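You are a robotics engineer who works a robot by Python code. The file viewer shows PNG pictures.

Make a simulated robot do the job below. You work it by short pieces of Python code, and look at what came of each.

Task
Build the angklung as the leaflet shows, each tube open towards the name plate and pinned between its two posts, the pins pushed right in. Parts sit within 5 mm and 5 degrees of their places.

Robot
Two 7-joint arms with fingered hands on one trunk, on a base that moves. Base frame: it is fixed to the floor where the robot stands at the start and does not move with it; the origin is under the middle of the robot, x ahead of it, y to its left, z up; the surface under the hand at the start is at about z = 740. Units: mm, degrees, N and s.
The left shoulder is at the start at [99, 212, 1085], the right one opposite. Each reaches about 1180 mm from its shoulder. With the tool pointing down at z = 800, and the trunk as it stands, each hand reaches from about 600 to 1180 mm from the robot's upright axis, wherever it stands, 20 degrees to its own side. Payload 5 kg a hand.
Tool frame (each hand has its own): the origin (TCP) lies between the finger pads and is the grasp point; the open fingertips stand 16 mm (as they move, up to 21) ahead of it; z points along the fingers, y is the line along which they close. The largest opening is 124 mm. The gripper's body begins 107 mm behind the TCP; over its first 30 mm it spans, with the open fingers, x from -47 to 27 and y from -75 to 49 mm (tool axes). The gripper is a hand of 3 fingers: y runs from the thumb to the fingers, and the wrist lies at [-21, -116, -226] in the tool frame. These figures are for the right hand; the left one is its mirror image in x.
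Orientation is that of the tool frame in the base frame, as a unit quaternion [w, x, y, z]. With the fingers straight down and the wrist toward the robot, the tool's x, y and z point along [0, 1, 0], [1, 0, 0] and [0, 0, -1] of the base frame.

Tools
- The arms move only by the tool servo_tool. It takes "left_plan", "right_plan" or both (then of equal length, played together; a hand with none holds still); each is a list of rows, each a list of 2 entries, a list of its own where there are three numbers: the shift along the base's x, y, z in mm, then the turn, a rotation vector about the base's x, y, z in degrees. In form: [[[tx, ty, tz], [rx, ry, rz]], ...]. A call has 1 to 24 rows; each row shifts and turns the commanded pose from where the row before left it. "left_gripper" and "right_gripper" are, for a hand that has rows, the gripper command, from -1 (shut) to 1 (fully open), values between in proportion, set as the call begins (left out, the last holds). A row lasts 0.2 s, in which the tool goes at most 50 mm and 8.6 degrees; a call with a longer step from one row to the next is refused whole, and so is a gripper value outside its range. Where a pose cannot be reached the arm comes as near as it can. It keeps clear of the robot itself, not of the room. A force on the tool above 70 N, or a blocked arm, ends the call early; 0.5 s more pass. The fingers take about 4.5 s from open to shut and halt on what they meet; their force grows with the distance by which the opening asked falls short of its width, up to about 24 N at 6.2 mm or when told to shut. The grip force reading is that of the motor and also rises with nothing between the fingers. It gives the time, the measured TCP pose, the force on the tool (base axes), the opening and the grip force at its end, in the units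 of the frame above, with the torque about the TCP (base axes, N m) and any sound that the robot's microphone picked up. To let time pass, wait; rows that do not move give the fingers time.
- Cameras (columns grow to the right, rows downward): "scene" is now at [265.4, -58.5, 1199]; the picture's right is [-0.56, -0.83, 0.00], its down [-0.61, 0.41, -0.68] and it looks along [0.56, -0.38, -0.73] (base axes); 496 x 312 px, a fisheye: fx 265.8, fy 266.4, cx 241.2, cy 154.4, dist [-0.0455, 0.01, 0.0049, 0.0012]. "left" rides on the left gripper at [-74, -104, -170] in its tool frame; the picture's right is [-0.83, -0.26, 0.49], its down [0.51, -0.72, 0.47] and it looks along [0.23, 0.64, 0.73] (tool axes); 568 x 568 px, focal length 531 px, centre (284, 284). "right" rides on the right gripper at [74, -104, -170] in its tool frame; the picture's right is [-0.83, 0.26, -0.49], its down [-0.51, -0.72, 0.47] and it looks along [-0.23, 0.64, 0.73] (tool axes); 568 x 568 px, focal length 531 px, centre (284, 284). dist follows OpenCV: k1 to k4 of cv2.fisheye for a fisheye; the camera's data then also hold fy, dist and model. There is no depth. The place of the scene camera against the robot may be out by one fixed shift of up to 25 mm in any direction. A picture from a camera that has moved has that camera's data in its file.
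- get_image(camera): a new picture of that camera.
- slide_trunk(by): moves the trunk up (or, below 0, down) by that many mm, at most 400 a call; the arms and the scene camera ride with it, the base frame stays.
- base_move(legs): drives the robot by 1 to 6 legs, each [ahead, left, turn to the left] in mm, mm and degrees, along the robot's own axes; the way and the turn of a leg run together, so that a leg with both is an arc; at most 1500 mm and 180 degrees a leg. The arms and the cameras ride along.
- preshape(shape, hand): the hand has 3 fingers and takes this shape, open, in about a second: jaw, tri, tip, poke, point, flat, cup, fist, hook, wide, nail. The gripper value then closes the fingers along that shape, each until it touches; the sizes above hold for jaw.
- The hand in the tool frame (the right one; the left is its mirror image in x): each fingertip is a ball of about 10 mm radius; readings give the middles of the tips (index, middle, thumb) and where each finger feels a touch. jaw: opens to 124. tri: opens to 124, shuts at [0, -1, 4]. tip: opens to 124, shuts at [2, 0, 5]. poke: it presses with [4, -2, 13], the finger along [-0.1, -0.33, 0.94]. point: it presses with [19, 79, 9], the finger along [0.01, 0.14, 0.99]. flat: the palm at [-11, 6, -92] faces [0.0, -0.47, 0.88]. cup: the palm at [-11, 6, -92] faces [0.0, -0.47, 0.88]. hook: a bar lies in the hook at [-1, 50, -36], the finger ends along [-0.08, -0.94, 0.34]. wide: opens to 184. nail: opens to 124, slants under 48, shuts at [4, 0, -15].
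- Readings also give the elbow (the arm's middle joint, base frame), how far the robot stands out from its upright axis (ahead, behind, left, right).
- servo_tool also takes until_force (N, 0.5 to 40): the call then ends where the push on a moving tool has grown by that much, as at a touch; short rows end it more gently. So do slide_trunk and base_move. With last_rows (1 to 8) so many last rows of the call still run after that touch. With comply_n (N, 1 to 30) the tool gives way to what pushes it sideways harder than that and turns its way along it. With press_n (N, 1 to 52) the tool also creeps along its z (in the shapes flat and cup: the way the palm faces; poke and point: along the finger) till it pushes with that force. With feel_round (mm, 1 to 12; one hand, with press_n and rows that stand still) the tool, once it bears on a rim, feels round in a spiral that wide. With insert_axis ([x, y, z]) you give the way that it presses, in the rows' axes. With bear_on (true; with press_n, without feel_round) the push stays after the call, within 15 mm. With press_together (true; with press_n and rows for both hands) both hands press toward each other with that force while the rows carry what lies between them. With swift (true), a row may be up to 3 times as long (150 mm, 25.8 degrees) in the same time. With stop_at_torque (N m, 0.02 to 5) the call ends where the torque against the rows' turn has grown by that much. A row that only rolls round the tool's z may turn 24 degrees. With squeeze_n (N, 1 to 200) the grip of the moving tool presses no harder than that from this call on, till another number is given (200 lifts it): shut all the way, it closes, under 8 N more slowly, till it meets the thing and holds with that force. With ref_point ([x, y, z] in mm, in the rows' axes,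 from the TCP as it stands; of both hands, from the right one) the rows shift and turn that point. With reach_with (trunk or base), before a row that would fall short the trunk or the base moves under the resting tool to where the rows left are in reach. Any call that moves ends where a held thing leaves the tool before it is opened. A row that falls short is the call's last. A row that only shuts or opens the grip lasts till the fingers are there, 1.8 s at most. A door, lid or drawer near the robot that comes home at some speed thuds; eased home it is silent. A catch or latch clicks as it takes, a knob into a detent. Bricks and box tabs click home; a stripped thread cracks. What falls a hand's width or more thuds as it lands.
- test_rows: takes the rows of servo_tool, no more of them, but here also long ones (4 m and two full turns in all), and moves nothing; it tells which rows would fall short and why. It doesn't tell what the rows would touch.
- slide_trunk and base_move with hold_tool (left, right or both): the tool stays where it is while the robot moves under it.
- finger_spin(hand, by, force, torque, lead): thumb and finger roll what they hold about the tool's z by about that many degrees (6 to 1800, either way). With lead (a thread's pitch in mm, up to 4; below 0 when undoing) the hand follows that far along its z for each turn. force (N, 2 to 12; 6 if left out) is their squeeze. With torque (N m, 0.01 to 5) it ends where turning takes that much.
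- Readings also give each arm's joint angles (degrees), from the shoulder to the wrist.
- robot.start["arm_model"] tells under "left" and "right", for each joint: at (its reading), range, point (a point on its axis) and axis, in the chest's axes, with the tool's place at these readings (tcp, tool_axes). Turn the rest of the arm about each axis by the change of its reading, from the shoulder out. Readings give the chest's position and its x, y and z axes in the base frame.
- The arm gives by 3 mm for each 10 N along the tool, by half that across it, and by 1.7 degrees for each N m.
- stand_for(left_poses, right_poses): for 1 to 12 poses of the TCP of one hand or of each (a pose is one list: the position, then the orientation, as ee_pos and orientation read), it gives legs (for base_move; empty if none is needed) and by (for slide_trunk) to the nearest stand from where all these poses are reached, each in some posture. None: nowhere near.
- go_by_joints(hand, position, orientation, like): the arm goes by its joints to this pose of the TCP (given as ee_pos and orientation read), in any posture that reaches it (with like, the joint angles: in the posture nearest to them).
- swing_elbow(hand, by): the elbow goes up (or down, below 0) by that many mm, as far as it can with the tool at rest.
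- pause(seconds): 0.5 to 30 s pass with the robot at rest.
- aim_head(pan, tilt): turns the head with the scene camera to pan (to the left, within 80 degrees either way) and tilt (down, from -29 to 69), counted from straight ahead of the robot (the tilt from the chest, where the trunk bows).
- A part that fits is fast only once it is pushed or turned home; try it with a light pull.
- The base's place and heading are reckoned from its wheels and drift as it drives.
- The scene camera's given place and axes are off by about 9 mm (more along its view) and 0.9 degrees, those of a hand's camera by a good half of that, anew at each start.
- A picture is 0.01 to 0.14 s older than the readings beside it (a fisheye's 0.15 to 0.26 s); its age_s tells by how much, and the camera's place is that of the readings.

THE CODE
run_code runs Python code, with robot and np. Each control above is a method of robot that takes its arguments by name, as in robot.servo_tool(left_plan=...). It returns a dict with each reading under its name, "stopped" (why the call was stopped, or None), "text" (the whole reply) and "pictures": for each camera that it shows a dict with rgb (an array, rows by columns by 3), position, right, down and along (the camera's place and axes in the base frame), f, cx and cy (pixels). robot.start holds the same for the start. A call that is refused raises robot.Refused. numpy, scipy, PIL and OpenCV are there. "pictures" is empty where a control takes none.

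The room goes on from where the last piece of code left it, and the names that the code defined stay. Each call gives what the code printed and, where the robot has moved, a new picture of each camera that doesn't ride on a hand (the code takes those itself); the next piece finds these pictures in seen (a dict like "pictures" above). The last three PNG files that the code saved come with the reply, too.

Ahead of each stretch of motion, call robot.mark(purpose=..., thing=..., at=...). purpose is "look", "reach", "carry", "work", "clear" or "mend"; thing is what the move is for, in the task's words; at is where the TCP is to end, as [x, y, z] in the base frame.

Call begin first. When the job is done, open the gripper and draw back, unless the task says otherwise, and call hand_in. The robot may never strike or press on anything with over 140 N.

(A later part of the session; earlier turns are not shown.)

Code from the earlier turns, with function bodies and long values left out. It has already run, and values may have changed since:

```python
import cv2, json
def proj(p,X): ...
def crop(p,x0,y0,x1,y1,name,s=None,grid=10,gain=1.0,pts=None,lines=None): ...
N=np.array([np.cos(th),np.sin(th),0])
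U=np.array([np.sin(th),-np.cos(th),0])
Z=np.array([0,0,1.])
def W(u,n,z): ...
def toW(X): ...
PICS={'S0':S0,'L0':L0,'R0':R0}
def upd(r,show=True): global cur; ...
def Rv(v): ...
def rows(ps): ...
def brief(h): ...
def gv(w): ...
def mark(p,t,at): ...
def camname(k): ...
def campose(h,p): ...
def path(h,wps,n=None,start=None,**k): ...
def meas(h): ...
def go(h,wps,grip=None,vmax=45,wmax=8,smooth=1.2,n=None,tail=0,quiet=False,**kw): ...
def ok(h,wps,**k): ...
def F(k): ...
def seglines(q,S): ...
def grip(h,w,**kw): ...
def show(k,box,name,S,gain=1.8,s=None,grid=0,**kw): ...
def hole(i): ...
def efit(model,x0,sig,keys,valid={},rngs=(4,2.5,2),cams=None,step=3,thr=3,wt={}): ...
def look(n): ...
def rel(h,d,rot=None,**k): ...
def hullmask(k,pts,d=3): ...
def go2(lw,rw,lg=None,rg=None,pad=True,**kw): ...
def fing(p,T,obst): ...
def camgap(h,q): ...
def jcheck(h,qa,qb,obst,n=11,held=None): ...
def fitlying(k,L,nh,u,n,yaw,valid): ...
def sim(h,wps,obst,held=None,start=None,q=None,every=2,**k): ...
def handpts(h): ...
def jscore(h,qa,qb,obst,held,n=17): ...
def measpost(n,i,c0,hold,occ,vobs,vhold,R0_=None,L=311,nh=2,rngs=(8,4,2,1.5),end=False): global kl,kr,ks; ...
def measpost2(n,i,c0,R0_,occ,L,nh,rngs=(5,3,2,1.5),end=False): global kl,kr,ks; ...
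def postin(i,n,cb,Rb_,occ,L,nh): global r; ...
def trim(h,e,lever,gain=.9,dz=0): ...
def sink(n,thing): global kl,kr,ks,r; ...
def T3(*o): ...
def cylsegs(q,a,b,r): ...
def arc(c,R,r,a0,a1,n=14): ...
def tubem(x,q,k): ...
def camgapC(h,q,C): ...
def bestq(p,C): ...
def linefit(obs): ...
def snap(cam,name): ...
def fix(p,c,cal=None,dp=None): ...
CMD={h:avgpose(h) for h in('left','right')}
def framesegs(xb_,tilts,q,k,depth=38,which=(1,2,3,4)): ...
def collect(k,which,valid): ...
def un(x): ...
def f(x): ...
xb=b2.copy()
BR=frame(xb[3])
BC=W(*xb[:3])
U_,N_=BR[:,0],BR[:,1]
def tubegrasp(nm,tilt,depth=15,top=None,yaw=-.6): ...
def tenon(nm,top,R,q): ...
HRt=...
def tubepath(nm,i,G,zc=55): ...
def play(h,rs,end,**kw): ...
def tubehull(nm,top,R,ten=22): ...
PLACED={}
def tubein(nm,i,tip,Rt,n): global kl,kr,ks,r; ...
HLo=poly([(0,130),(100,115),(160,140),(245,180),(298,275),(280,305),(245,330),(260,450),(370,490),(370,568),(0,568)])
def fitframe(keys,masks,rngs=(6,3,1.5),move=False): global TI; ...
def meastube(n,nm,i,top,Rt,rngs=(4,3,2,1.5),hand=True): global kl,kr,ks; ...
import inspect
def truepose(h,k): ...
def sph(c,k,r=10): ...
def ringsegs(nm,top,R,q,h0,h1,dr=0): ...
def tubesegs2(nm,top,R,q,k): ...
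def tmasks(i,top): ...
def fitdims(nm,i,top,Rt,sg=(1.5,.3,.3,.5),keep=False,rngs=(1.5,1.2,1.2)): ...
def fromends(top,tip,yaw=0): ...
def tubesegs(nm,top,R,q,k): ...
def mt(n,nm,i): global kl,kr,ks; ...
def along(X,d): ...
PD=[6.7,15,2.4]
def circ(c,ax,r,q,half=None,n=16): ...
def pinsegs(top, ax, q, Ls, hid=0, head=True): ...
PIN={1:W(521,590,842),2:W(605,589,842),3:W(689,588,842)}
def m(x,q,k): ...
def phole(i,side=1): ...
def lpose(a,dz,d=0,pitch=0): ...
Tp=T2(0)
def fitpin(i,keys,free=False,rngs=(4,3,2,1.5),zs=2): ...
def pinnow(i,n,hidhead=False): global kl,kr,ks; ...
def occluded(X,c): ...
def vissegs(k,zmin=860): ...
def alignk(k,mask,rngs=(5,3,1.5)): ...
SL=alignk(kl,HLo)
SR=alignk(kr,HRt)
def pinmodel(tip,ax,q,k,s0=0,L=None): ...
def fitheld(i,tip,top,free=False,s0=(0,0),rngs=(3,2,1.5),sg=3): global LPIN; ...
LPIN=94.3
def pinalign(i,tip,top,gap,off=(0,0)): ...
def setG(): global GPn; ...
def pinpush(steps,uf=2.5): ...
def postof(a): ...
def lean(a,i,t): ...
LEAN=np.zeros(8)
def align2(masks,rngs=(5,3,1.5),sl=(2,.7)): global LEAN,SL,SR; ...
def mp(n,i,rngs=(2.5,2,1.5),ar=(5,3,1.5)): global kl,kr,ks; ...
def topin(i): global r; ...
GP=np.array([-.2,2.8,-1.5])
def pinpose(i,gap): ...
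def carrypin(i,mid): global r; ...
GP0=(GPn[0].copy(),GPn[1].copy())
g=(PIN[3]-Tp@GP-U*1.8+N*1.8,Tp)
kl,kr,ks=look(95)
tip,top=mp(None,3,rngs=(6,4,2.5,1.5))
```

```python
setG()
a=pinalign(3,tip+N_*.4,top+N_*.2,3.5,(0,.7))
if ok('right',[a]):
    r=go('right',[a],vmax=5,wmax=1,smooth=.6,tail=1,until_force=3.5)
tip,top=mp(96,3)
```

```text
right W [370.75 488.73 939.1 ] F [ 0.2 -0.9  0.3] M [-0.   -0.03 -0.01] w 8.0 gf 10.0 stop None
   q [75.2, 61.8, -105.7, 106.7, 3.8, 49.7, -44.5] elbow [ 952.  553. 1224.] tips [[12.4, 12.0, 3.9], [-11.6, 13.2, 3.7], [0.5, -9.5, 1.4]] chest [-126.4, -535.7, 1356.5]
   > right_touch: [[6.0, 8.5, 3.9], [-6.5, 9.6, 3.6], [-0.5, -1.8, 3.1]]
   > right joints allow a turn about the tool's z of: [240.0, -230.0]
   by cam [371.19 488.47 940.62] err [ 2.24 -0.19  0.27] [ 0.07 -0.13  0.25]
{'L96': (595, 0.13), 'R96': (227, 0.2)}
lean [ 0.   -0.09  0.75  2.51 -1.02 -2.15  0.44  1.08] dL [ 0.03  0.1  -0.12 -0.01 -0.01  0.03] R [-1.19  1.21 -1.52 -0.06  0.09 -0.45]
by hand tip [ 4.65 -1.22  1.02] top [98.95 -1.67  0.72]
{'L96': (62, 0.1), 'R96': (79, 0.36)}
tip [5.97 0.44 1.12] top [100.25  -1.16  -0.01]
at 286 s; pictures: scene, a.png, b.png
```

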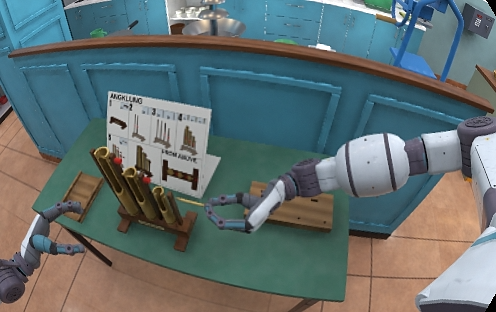

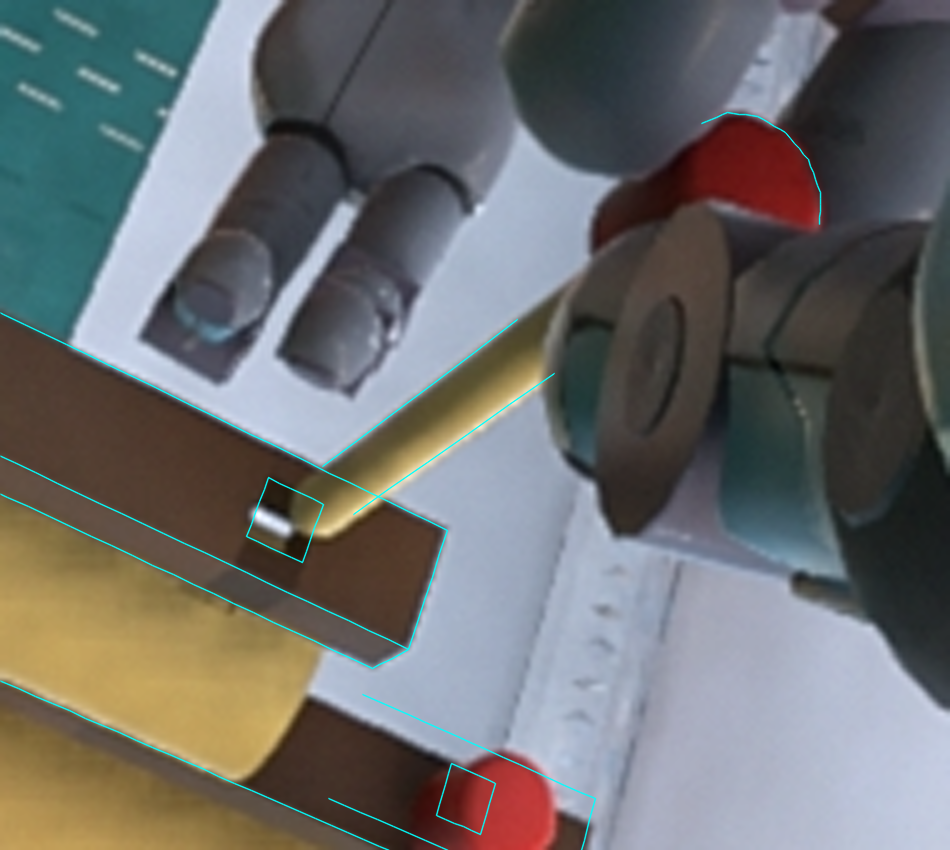

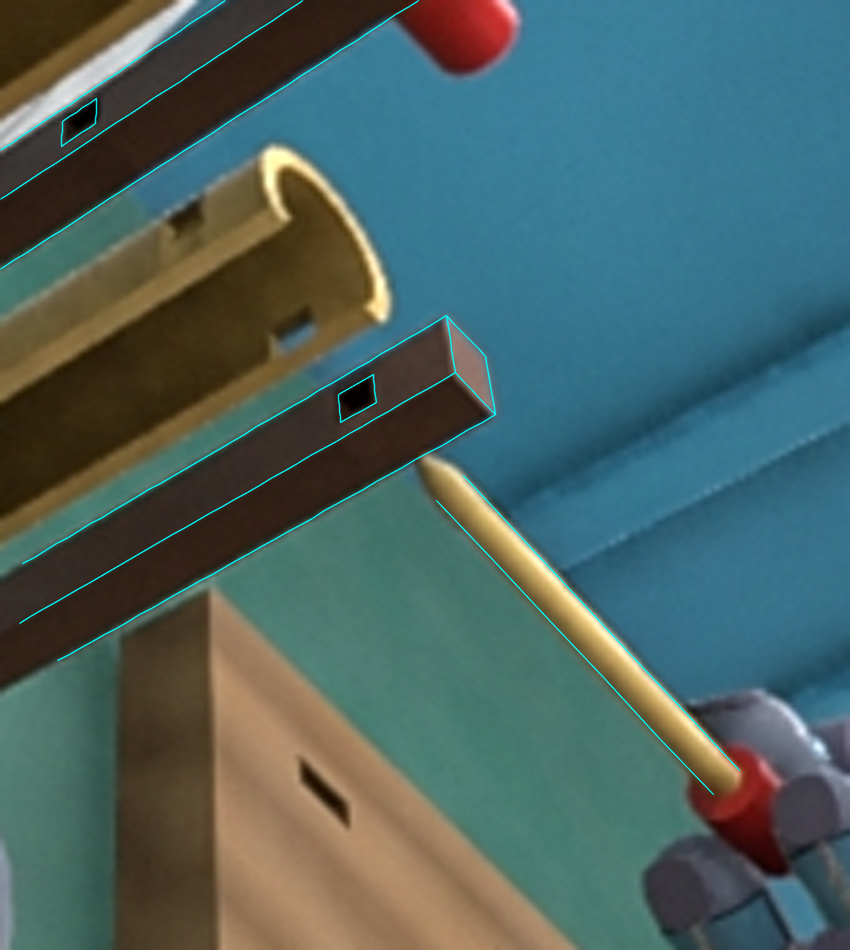

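```python
def realign(i,sl=(.2,.2),ar=(3,2,1.5)):
    p,T=campose('right',PICS[kr]);a,b=p+T@GPn[0],p+T@GPn[1]
    hull=[a+(b-a)*t+N_*y*6+Z*z*6 for t in(0,1) for y in(-1,1) for z in(-1,1)]
    hand=[p+T@np.array([x,y,z]) for x in(-28,28) for y in(-40,50) for z in(16,-60)]
    M={kl:HLo&hullmask(kl,hull,3)&hullmask(kl,hand,3),kr:HRt&hullmask(kr,hull,3)}
    for j in range(1,i):
        for k in M: M[k]&=hullmask(k,[phole(j)+U_*t+N_*y*7+Z*z*7 for t in(0,14) for y in(-1,1) for z in(-1,1)],3)
    align2(M,rngs=ar,sl=sl)
LEAN[:]=0;realign(3,ar=(6,4,2,1.5))
_pm=pinmodel
def pinmodel(tip,ax,q,k,s0=0,L=None):
    S=_pm(tip,ax,q,k,s0,L)
    if k[0]=='R' and len(S)>6:
        j=int(np.argmax([proj(q,S[j][0])[0][1] for j in(0,1)]));S[j]=(None,None)
    return S
PD[2]=3.0
tip,top=fitheld(3,tip,top,rngs=(4,2.5,1.5),sg=1.5)
tg=T3((kl,proj(F(kl),tip)[0][0],proj(F(kl),tip)[0][1]),(kr,150+296/5,350+530/5));print(BR.T@(W(*tg[0])-phole(3)),tg[1])
p,T=truepose('right',kr);print('top by hand',BR.T@(p+T@GPn[1]-phole(3)),T.T@(tip-p),T.T@(top-p),GPn)
```

```text
{'L96': (580, 0.15), 'R96': (197, 0.18)}
lean [ 0.07 -0.01  0.1   0.44 -0.55 -1.25  0.26  1.06] dL [ 0.12 -0.12 -0.23 -0.01 -0.01  0.05] R [-2.53  0.25 -1.6  -0.11  0.14 -0.72]
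{'L96': (69, 0.08), 'R96': (47, 0.07)}
tip [6.09 2.31 0.15] top [100.3   -1.72   0.23]
[ 7.53  4.31 -0.5 ] [0.3 0.3]
top by hand [99.66 -1.78  0.53] [-2.79  2.25 95.95] [-1.17  6.11  1.74] (array([-3.39,  5.45, 96.65]), array([-1.49,  6.18,  2.38]))
at 286 s; pictures: a.png, b.png
```

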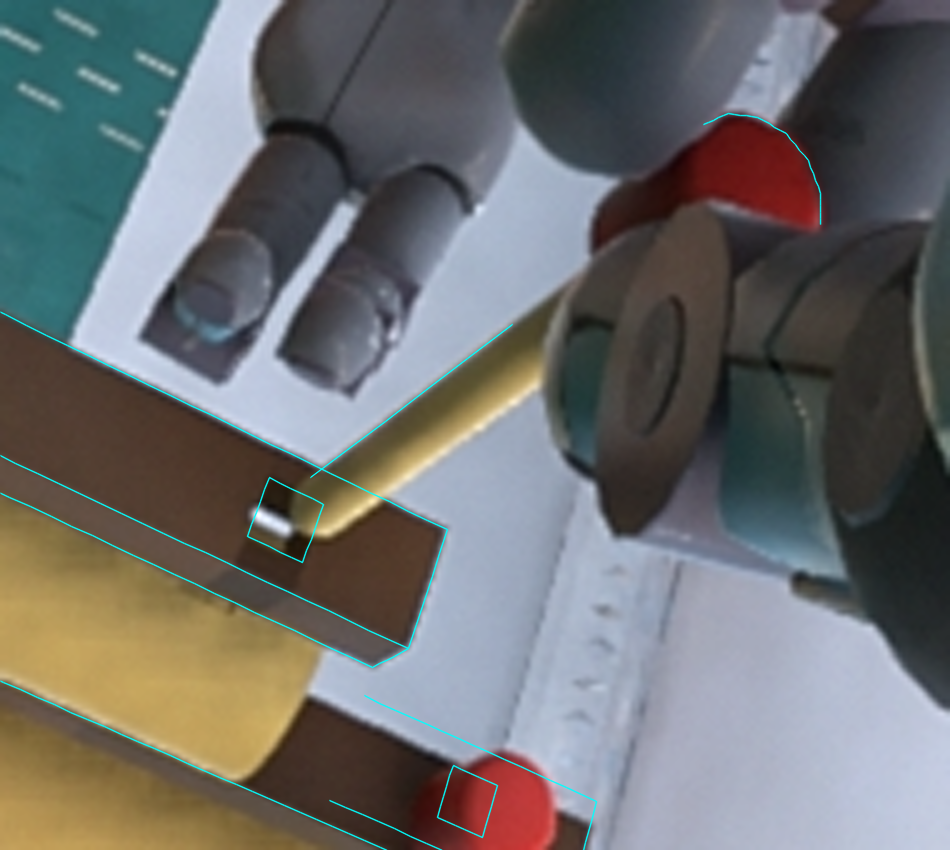

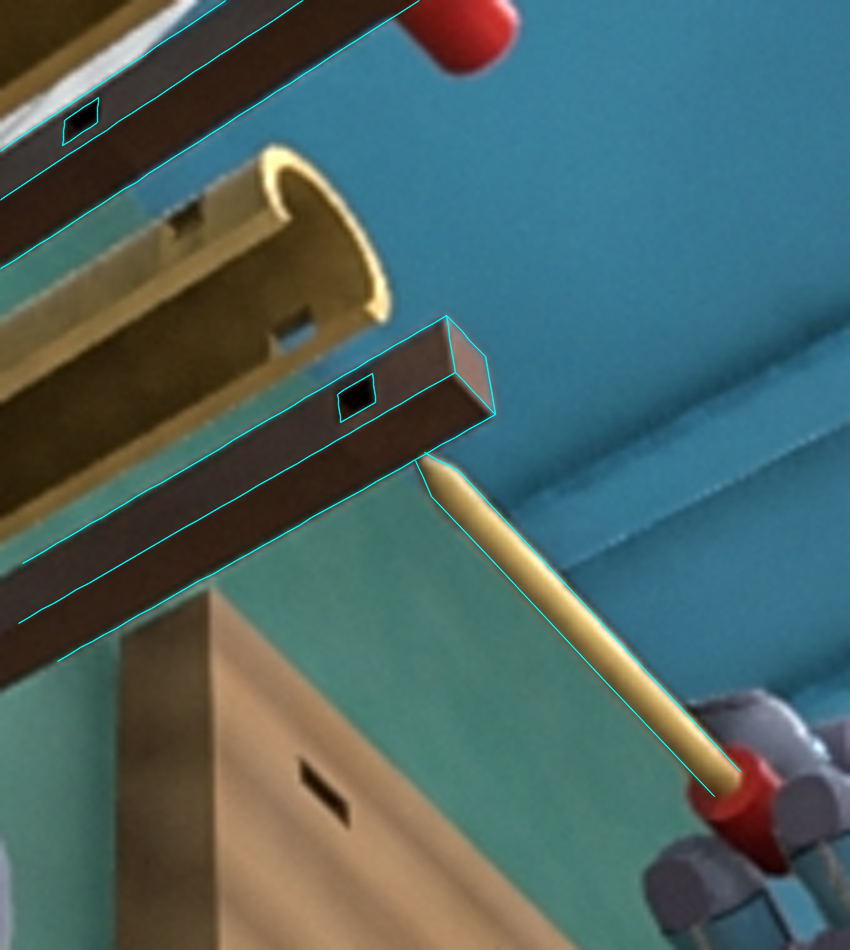

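```python
_vs=vissegs
def vissegs(k,zmin=860):
    S=_vs(k,zmin)
    if k[0]=='R':
        c=PICS[k]['position']
        def keep(a,b):
            i=postof((a+b)/2)
            if i==CURP+1: return True
            l=((a+b)/2-hole(i))@BR
            return i==CURP and l[1]<-6 and l[0]>4
        S=[s for s in S if keep(*s)]
    return S
CURP=3
LEAN[:]=0;realign(3,ar=(5,3,2,1.5))
p,T=truepose('right',kr)
tip,top=fitheld(3,tip,top+N_*1.5,rngs=(4,2.5,1.5),sg=1.5)
tg=T3((kl,proj(F(kl),tip)[0][0],proj(F(kl),tip)[0][1]),(kr,150+299/5,350+527/5));print(BR.T@(W(*tg[0])-phole(3)),tg[1])
print(T.T@(tip-p),T.T@(top-p),GP0)
show(kr,(0,250,400,568),'c.png',SR,gain=1.3,s=3)
```

```text
{'L96': (582, 0.13), 'R96': (139, 0.11)}
lean [ 0.01  0.01 -0.    0.09  0.1   0.03 -0.18 -0.08] dL [ 0.04  0.25 -0.08 -0.01  0.    0.01] R [ 0.55  3.23 -2.12  0.12 -0.01  0.02]
{'L96': (74, 0.1), 'R96': (47, 0.05)}
tip [4.67 1.27 0.4 ] top [98.92 -1.64  0.12]
[5.43 2.33 0.22] [0.3 0.3]
[-2.49  1.77 95.36] [-0.94  5.73  1.16] (array([-1.59,  2.67, 94.13]), array([-0.82,  4.82, -0.14]))
at 286 s; pictures: a.png, b.png, c.png
```

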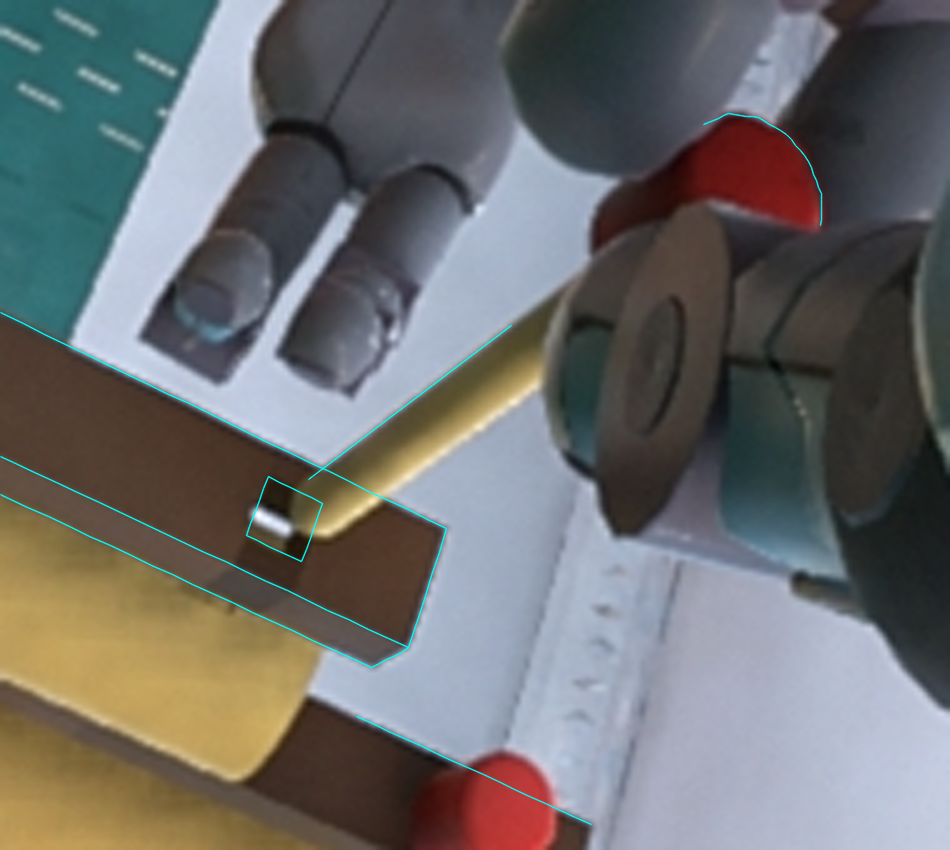

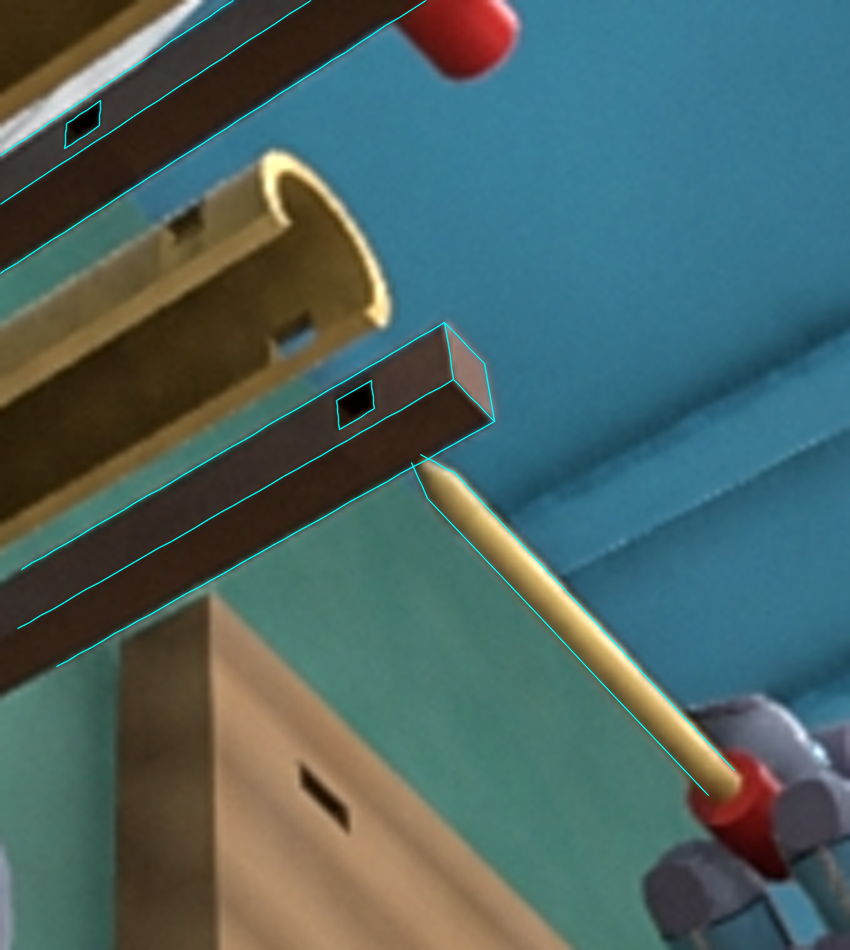

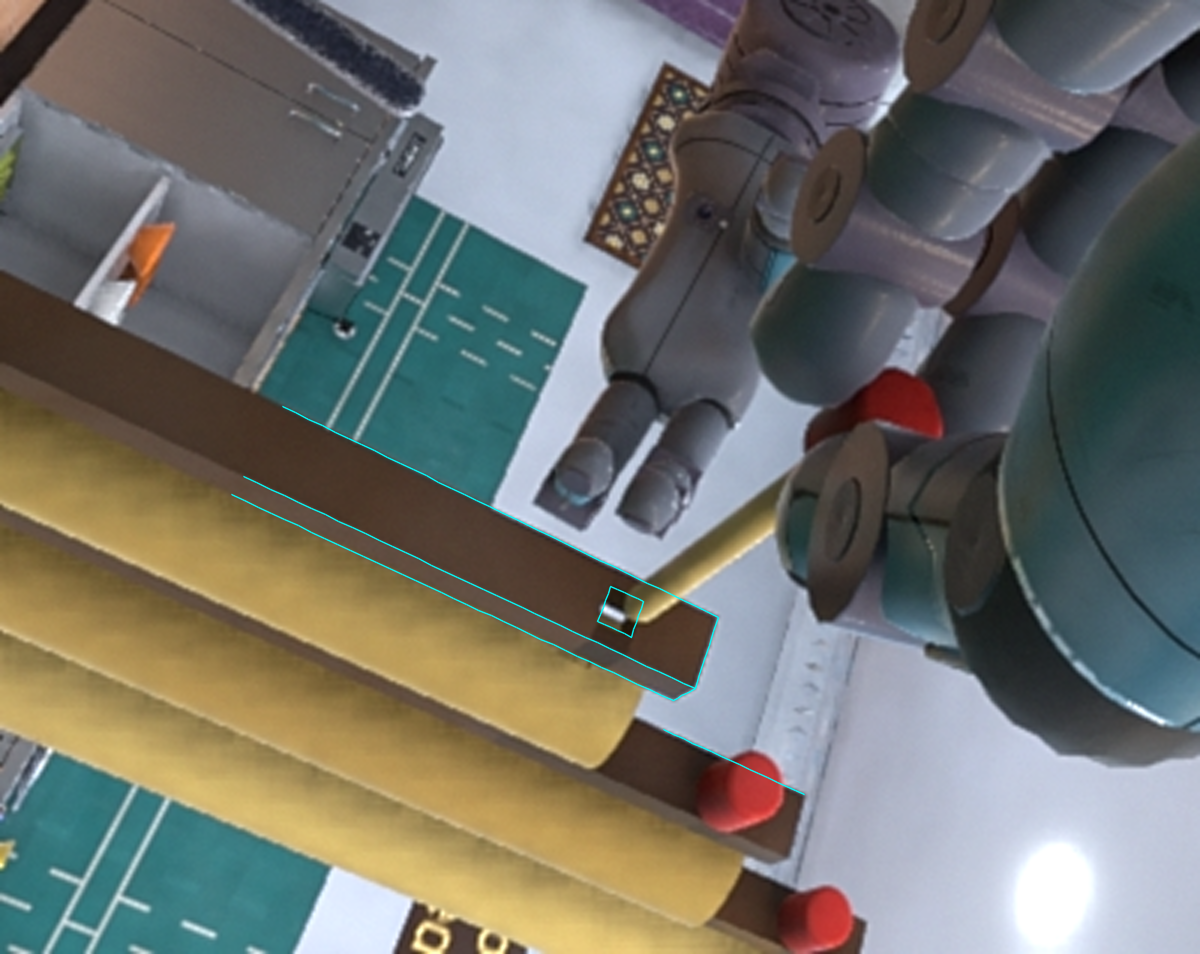

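```python
tip=tip+N_*.3;top=top+N_*.5;setG()
a=pinalign(3,tip,top,1.2,(.1,.2))
mark('work','third pin',phole(3)+U_*14)
rs=rows(path('right',[a],n=4,smooth=0))+[[list(-U_*d),[0,0,0]] for d in[1.4,2,2.5,3]+[4]*7+[3,2,0,0]]
r=upd(robot.servo_tool(right_plan=rs,until_force=3.2),False);brief('right')
CMD['right']=meas('right') if r['stopped'] else (a[0]-U_*41.9,a[1])
def mp(n,i,rngs=(3,2,1.5)):
    global kl,kr,ks
    if n is not None: kl,kr,ks=look(n)
    realign(i,sl=(2,.4),ar=(5,3,1.5))
    p,T=truepose('right',kr);a,b=p+T@GPn[0],p+T@GPn[1]
    print('by hand tip',BR.T@(a-phole(i)),'top',BR.T@(b-phole(i)))
    d=-(BR.T@(a-phole(i)))[0]+LEAN[2*i]
    return fitheld(i,a,b,s0=(max(0,d+7),max(0,d+3)),rngs=rngs,sg=1)
tip,top=mp(97,3)
```

```text
right W [358.86 489.58 939.4 ] F [-0.7 -0.8  0.3] M [-0.01  0.01 -0.01] w 8.4 gf 9.6 stop stopped in row 9 (right hand): the force on the tool changed by as much as was asked; the commanded pose now lies on the row's line, as far along as the tool got
   q [75.8, 60.3, -105.6, 105.3, 2.8, 50.8, -43.1] elbow [ 942.  558. 1218.] tips [[13.6, 10.8, 3.8], [-12.5, 12.3, 3.4], [0.5, -9.5, 1.4]] chest [-126.4, -535.8, 1356.5]
   > right_touch: [[5.9, 8.3, 4.3], [-7.2, 7.8, 3.9], [0.5, -2.0, 2.4]]
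   > right joints allow a turn about the tool's z of: [240.0, -80.0]
   > stopped in row 9 (right hand): the force on the tool changed by as much as was asked; the commanded pose now lies on the row's line, as far along as the tool got
{'L97': (545, 0.12), 'R97': (129, 0.11)}
lean [-0.77  0.11 -0.41  0.41 -0.49 -0.13  0.01 -0.13] dL [-0.43 -1.29 -0.17 -0.14  0.05 -0.1 ] R [ 0.7   0.9  -1.32  0.2  -0.02 -0.05]
by hand tip [-4.14  0.28  1.52] top [90.15  0.14  1.2 ]
{'L97': (65, 0.07), 'R97': (47, 0.1)}
tip [-3.58  0.55  2.76] top [90.7  -0.48  1.21]
at 288 s; pictures: scene, a.png, b.png
```

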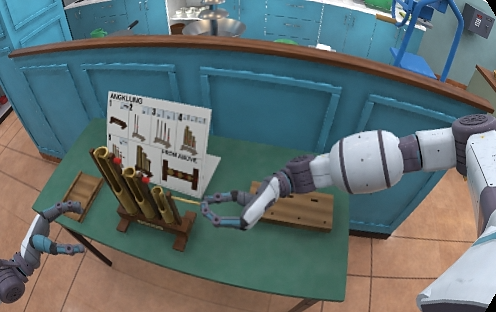

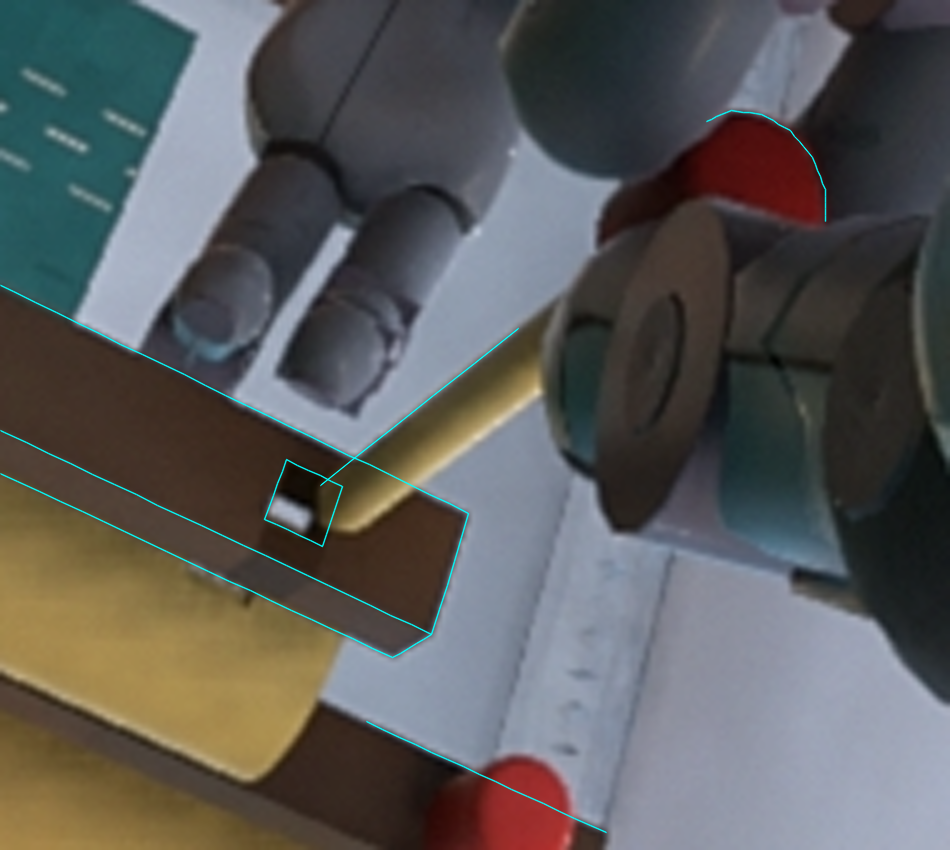

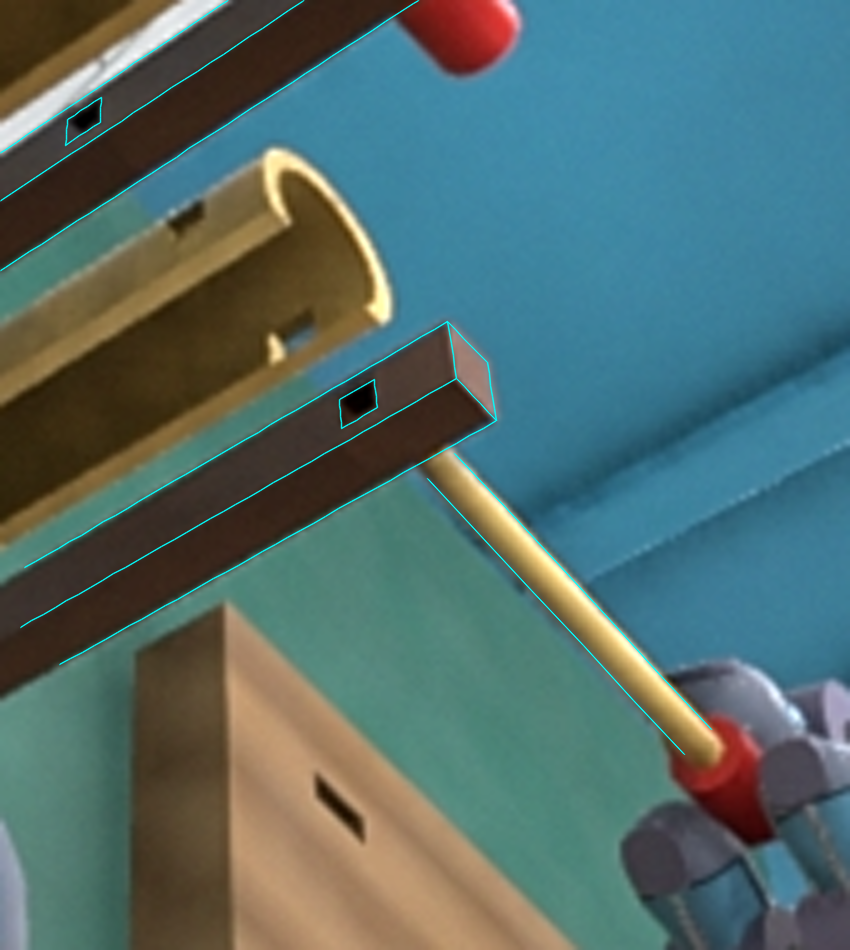

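```python
def shift(k1,k2,box):
    a,b=[cv2.cvtColor(PICS[k]['rgb'],cv2.COLOR_RGB2GRAY).astype(np.float32)[box[1]:box[3],box[0]:box[2]] for k in(k1,k2)]
    M=np.eye(2,3,dtype=np.float32);return cv2.findTransformECC(a,b,M,cv2.MOTION_TRANSLATION,(3,100,1e-5),None,5)[1][:,2]
print('leaflet',shift('L96','L97',(170,20,330,130)),'wall',shift('L96','L97',(420,10,560,130)),'stand',shift('L96','L97',(375,500,450,560)))
print('post1',shift('L96','L97',(385,135,410,162)),'tubeM',shift('L96','L97',(415,290,470,350)),'post4',shift('L96','L97',(415,390,465,450)))
xb0=xb.copy();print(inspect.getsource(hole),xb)
S={k:vissegs(k) for k in(kl,kr)};Q96=F('L96');q0={kl:Q96,kr:fix(PICS[kr],camname(kr))}
def m(x,q,k):
    E=Rv(Z*x[2]);c0=hole(2.5);f=lambda a:c0+E@(a-c0)+U_*x[0]+N_*x[1]
    if k==kl: return [(f(a),f(b)) for a,b in S[k]]
    e=np.array([1.1,3.0,-1.8,.14,.01,-.03])+x[3:9];D=Rv(-e[3:]);c=q['position']
    return [(c+D@(f(a)-c-e[:3]),c+D@(f(b)-c-e[:3])) for a,b in S[k]]
x,sd=efit(m,[-2.5]+[0]*8,[3,3,2]+[.8]*3+[.08]*3,[kl,kr],{kl:HLo,kr:HRt},rngs=(4,2.5,1.5),cams=q0,step=3);print(x,sd)
FS=x[:3].copy()
crop(PICS[kl],240,120,568,568,'a.png',gain=1.5,s=3,grid=0,lines=seglines(Q96,m(x,Q96,kl)))
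crop(PICS[ks],60,120,260,270,'b.png',gain=1.3,s=5,grid=0)
```

```text
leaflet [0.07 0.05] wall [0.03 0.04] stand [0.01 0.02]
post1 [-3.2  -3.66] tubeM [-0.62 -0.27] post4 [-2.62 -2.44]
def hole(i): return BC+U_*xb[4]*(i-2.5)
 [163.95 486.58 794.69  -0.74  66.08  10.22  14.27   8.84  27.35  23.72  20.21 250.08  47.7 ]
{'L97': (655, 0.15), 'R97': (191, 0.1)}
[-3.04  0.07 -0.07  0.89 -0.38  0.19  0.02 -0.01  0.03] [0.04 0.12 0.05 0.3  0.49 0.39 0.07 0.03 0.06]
at 288 s; pictures: a.png, b.png
```

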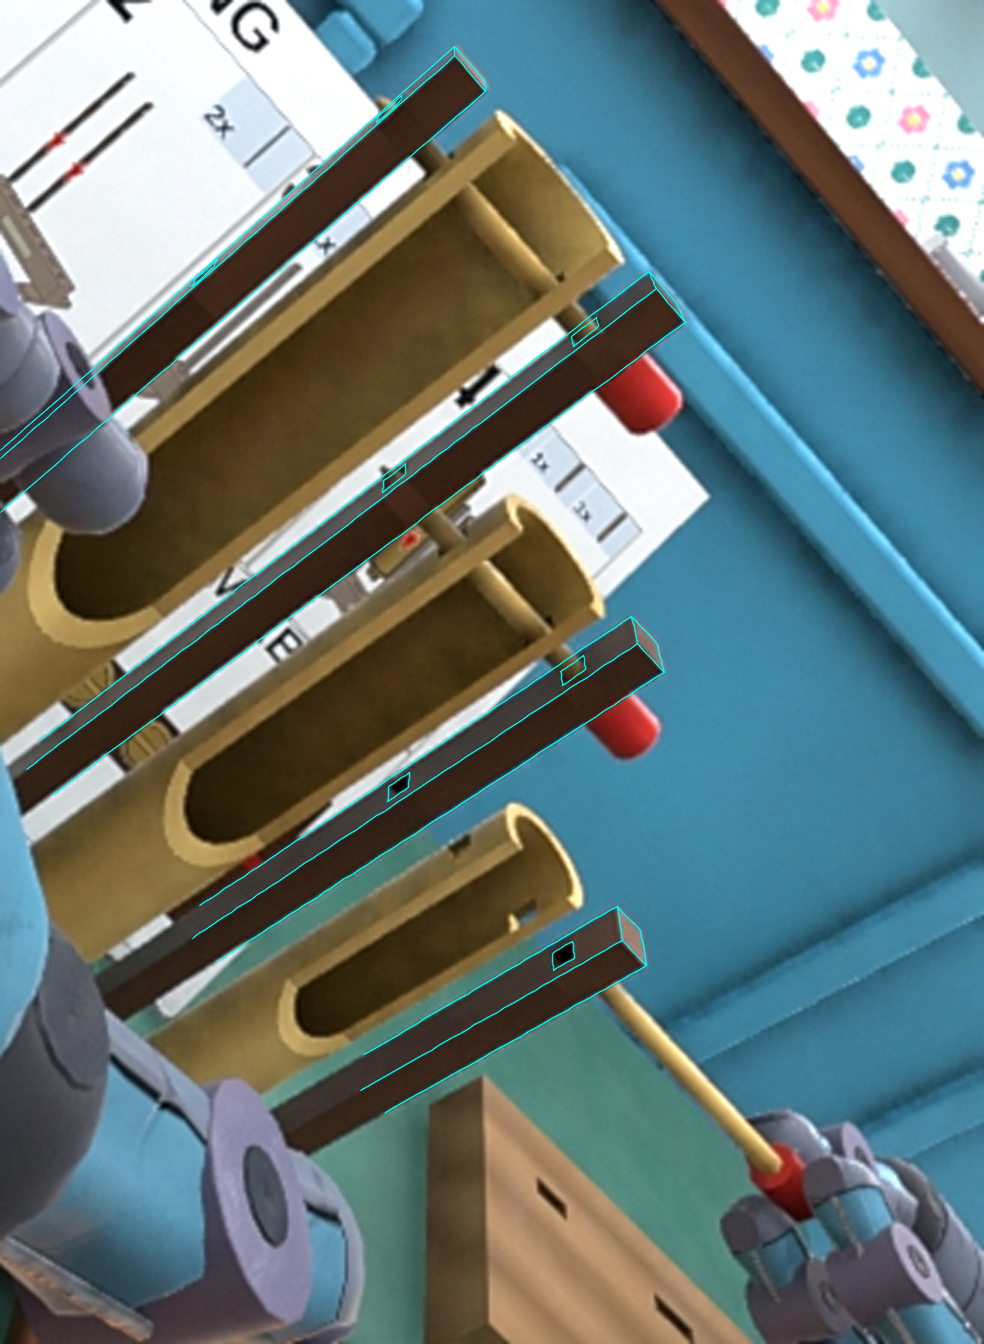

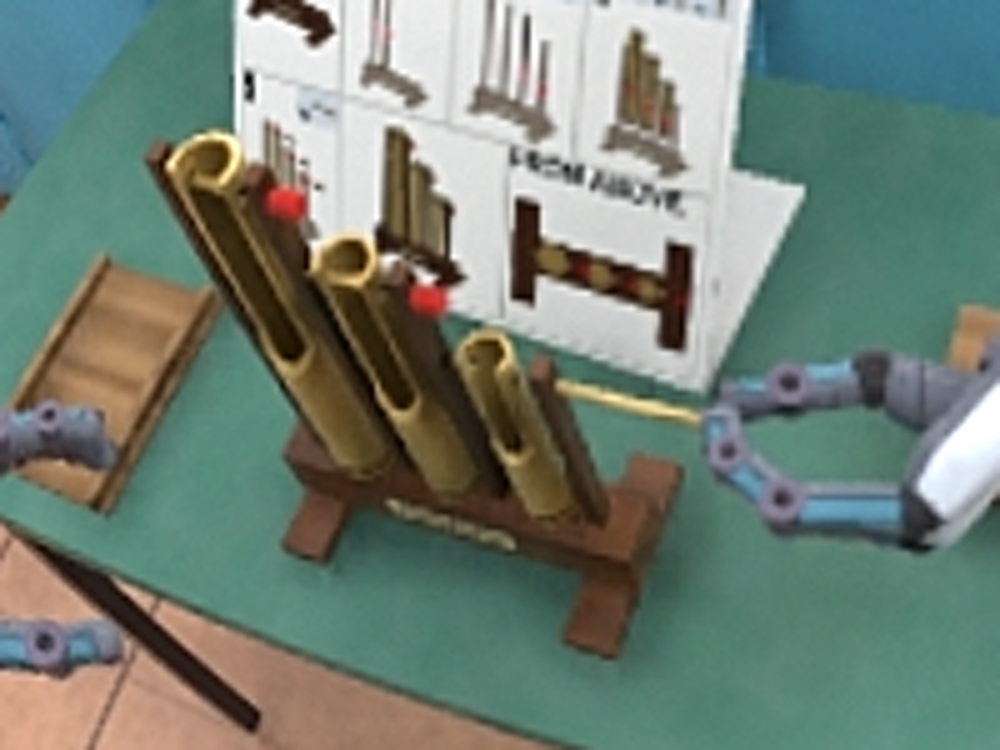

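```python
dS=U_*FS[0]+N_*FS[1];BC=BC+dS;xb[:2]=toW(BC)[:2]
for nm in PLACED: PLACED[nm]=(PLACED[nm][0]+dS,PLACED[nm][1])
QL=Q96;LEAN[:]=0
realign(3,sl=(.5,.3),ar=(4,2.5,1.5))
tip,top=fitheld(3,phole(3)+BR@[0.3,1.6,3],phole(3)+BR@[94.5,0,1.1],rngs=(3,2,1.5),sg=1.5,s0=(8,0))
# head underside seen by the left camera
ax=(top-tip)/LPIN
c=proj(F(kl),phole(3)+U_*50)[0].astype(int)
S=pinmodel(tip,ax,F(kl),kl)+circ(top-ax*14.2,ax,6.8,F(kl))+circ(top-ax*14.2,ax,3,F(kl))
show(kl,(c[0]-55,c[1]-55,c[0]+55,c[1]+55),'b.png',SL+S+[(phole(3)-U_*10,phole(3)+U_*90)],gain=1.5,s=9)
S=circ(tip+ax*6.4,ax,3,F(kr))+circ(tip,ax,1,F(kr))
show(kr,(190,420,260,490),'c.png',SR+S,gain=1.8,s=13)
```

```text
{'L97': (539, 0.12), 'R97': (130, 0.1)}
lean [ 0.01  0.08  0.21  0.15 -0.01  0.01  0.09 -0.13] dL [ 0.08 -0.15 -0.11 -0.04  0.    0.02] R [ 1.67  2.56 -1.54  0.17 -0.05 -0.07]
{'L97': (68, 0.09), 'R97': (48, 0.07)}
tip [-2.25  0.35  2.82] top [92.02  0.08  0.76]
at 288 s; pictures: a.png, b.png, c.png
```

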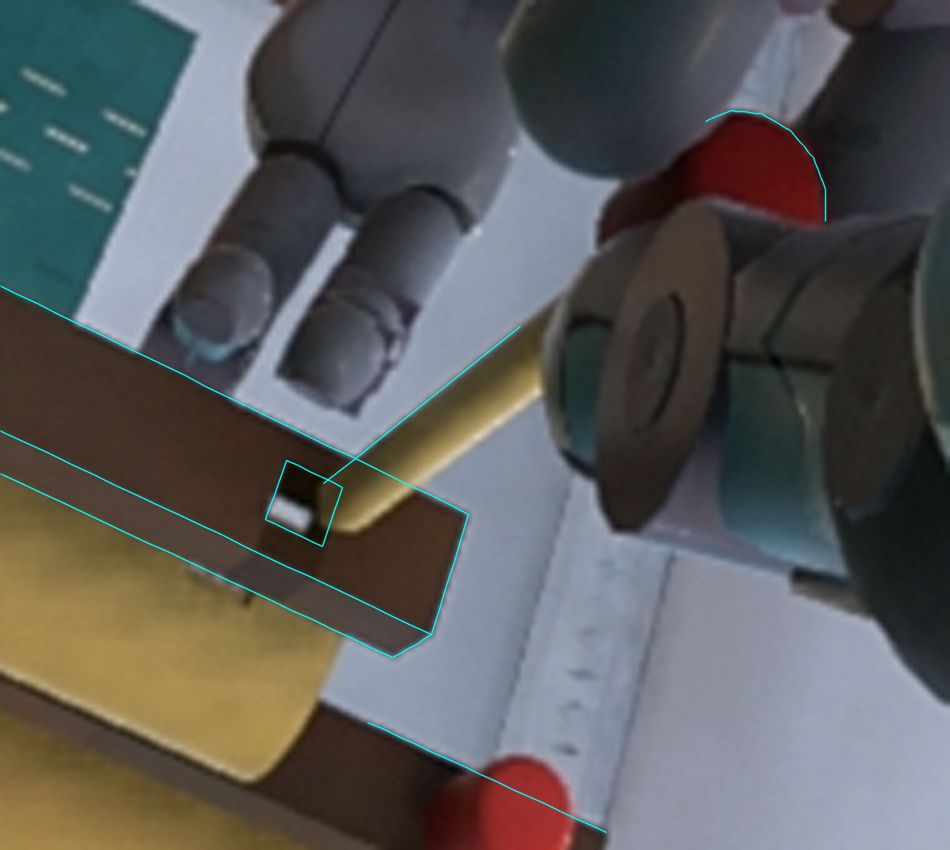

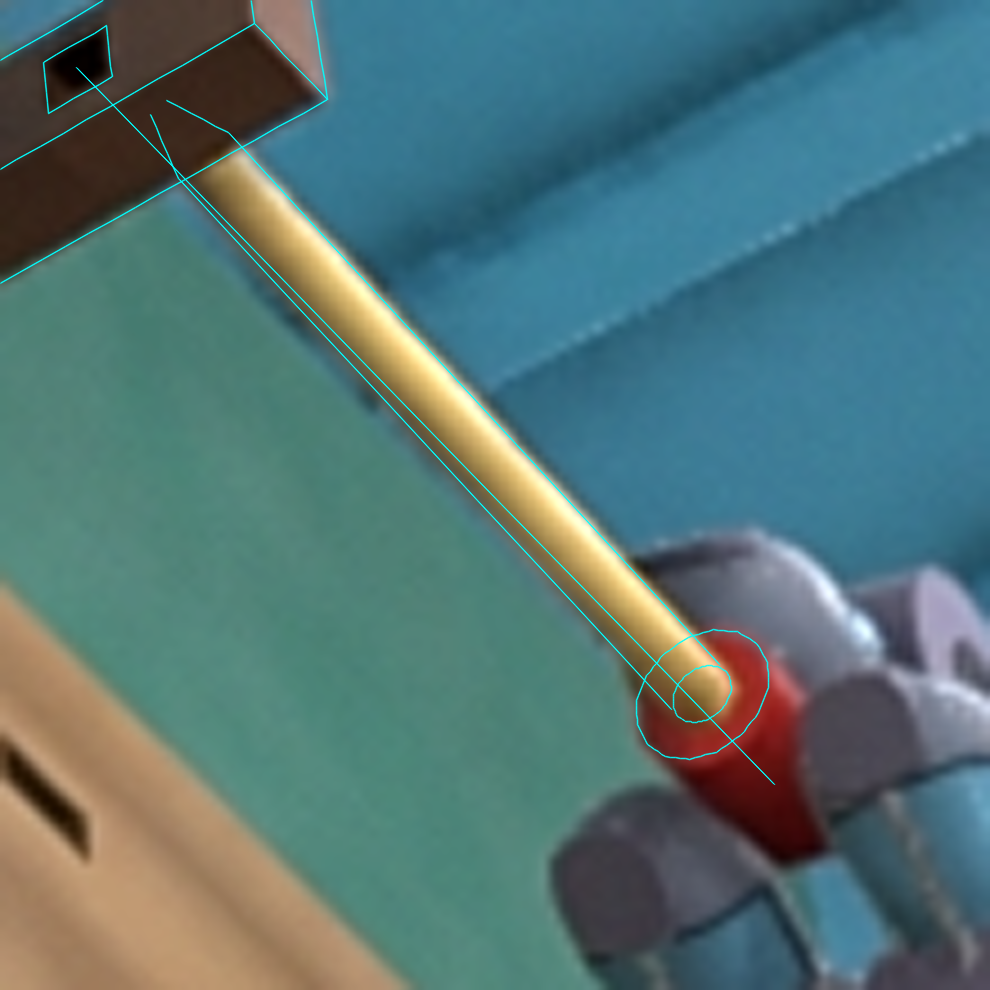

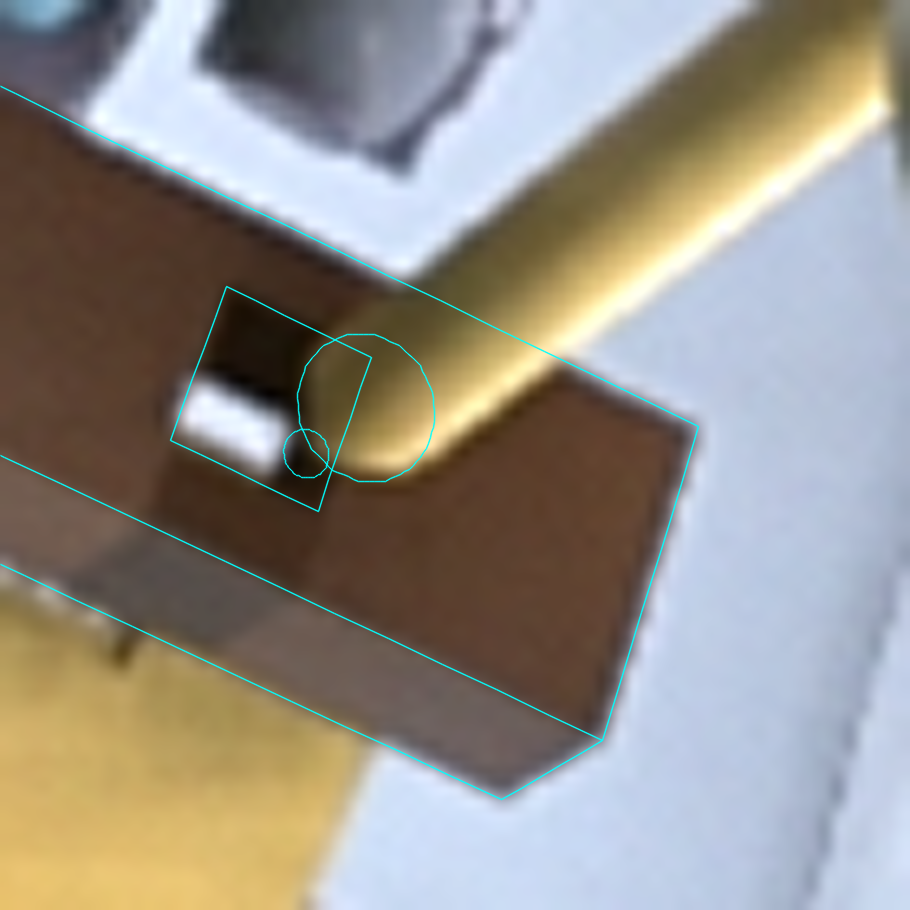

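```python
def fitheld2(i,tip,top,prior,s0=(0,0),rngs=(3,2,1.5),keys=None,draw=True):
    kl_,kr_=keys or (kl,kr);p,T=truepose('right',kr_);ax0=(top-tip)/np.linalg.norm(top-tip)
    top0=p+T@np.array(prior,float)
    def g(x):
        ax=ax0+N_*x[3]/95+Z*x[4]/95;ax/=np.linalg.norm(ax);return top0+T@x[:3]-ax*LPIN,ax
    def m(x,q,k):
        t,ax=g(x);S=pinmodel(t,ax,q,k,s0[k[0]=='R'])
        return S
    x,sd=efit(m,[0]*5,[.25,.25,.25,3,3],[kl_,kr_],{},rngs=rngs,step=2.5,wt={kl_:.5});t,ax=g(x)
    print('tip',BR.T@(t-phole(i)),'top',BR.T@(t+ax*LPIN-phole(i)),'tool',T.T@(t+ax*LPIN-p),sd)
    return t,t+ax*LPIN
def tipfrom(k,px,topy=4.7,headpx=None,L=LPIN):
    p,T=truepose('right',k);q=F(k);o=q['position']
    rd=lambda u,v:(lambda d:d/np.linalg.norm(d))(q['along']+q['right']*(u-q['cx'])/q['f']+q['down']*(v-q['cy'])/q['f'])
    d=rd(*headpx);ot,dt=T.T@(o-p),T.T@d;top=o+d*(topy-ot[1])/dt[1]
    e=rd(*px);b=e@(top-o);s=b+np.sqrt(b*b-(top-o)@(top-o)+L*L);return o+e*s,top,T.T@(top-p)
hp=proj(F(kr),top)[0];print(hp)
for y in(4.2,4.7,5.2):
    a,b,c=tipfrom(kr,(190+335/13-.5,420+440/13-.5),y,hp);print(y,BR.T@(a-phole(3)),BR.T@(b-phole(3)),c)
ims=[]
for k,i,t_,h_ in(('R77',1,[4.55,.6,-1.87],[98.85,-.38,-1.93]),('R88',2,[3.5,-.75,-.88],[97.79,-1.09,-1.32]),('R96',3,[4.67,1.27,.4],[98.92,-1.64,.12])):
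    a=phole(i)-dS+BR@t_;b=phole(i)-dS+BR@h_;ax=(b-a)/LPIN;pp,TT=truepose('right',k);print(k,TT.T@(b-pp),proj(F(k),b),proj(F(k),a))
    show(k,(190,430,240,480),{'R77':'a','R88':'b','R96':'c'}[k]+'.png',circ(a+ax*6.4,ax,3,F(k))+circ(a,ax,1,F(k)),gain=1.8,s=12)
```

```text
[300.88 386.71]
4.2 [0.17 0.35 3.07] [94.4   1.69 -0.3 ] [ 0.26  4.2  -2.  ]
4.7 [-0.62  0.01  3.3 ] [93.62  1.16  0.05] [-0.1   4.7  -1.21]
5.2 [-1.4  -0.34  3.54] [92.84  0.63  0.4 ] [-0.46  5.2  -0.41]
R77 [-0.74  4.72 -0.63] [[301.48 387.85]] [[208.2  453.61]]
R88 [-0.82  4.82 -0.14] [[301.09 388.15]] [[209.8  450.79]]
R96 [-0.94  5.73  1.16] [[300.19 387.41]] [[209.79 453.62]]
at 288 s; pictures: a.png, b.png, c.png
```

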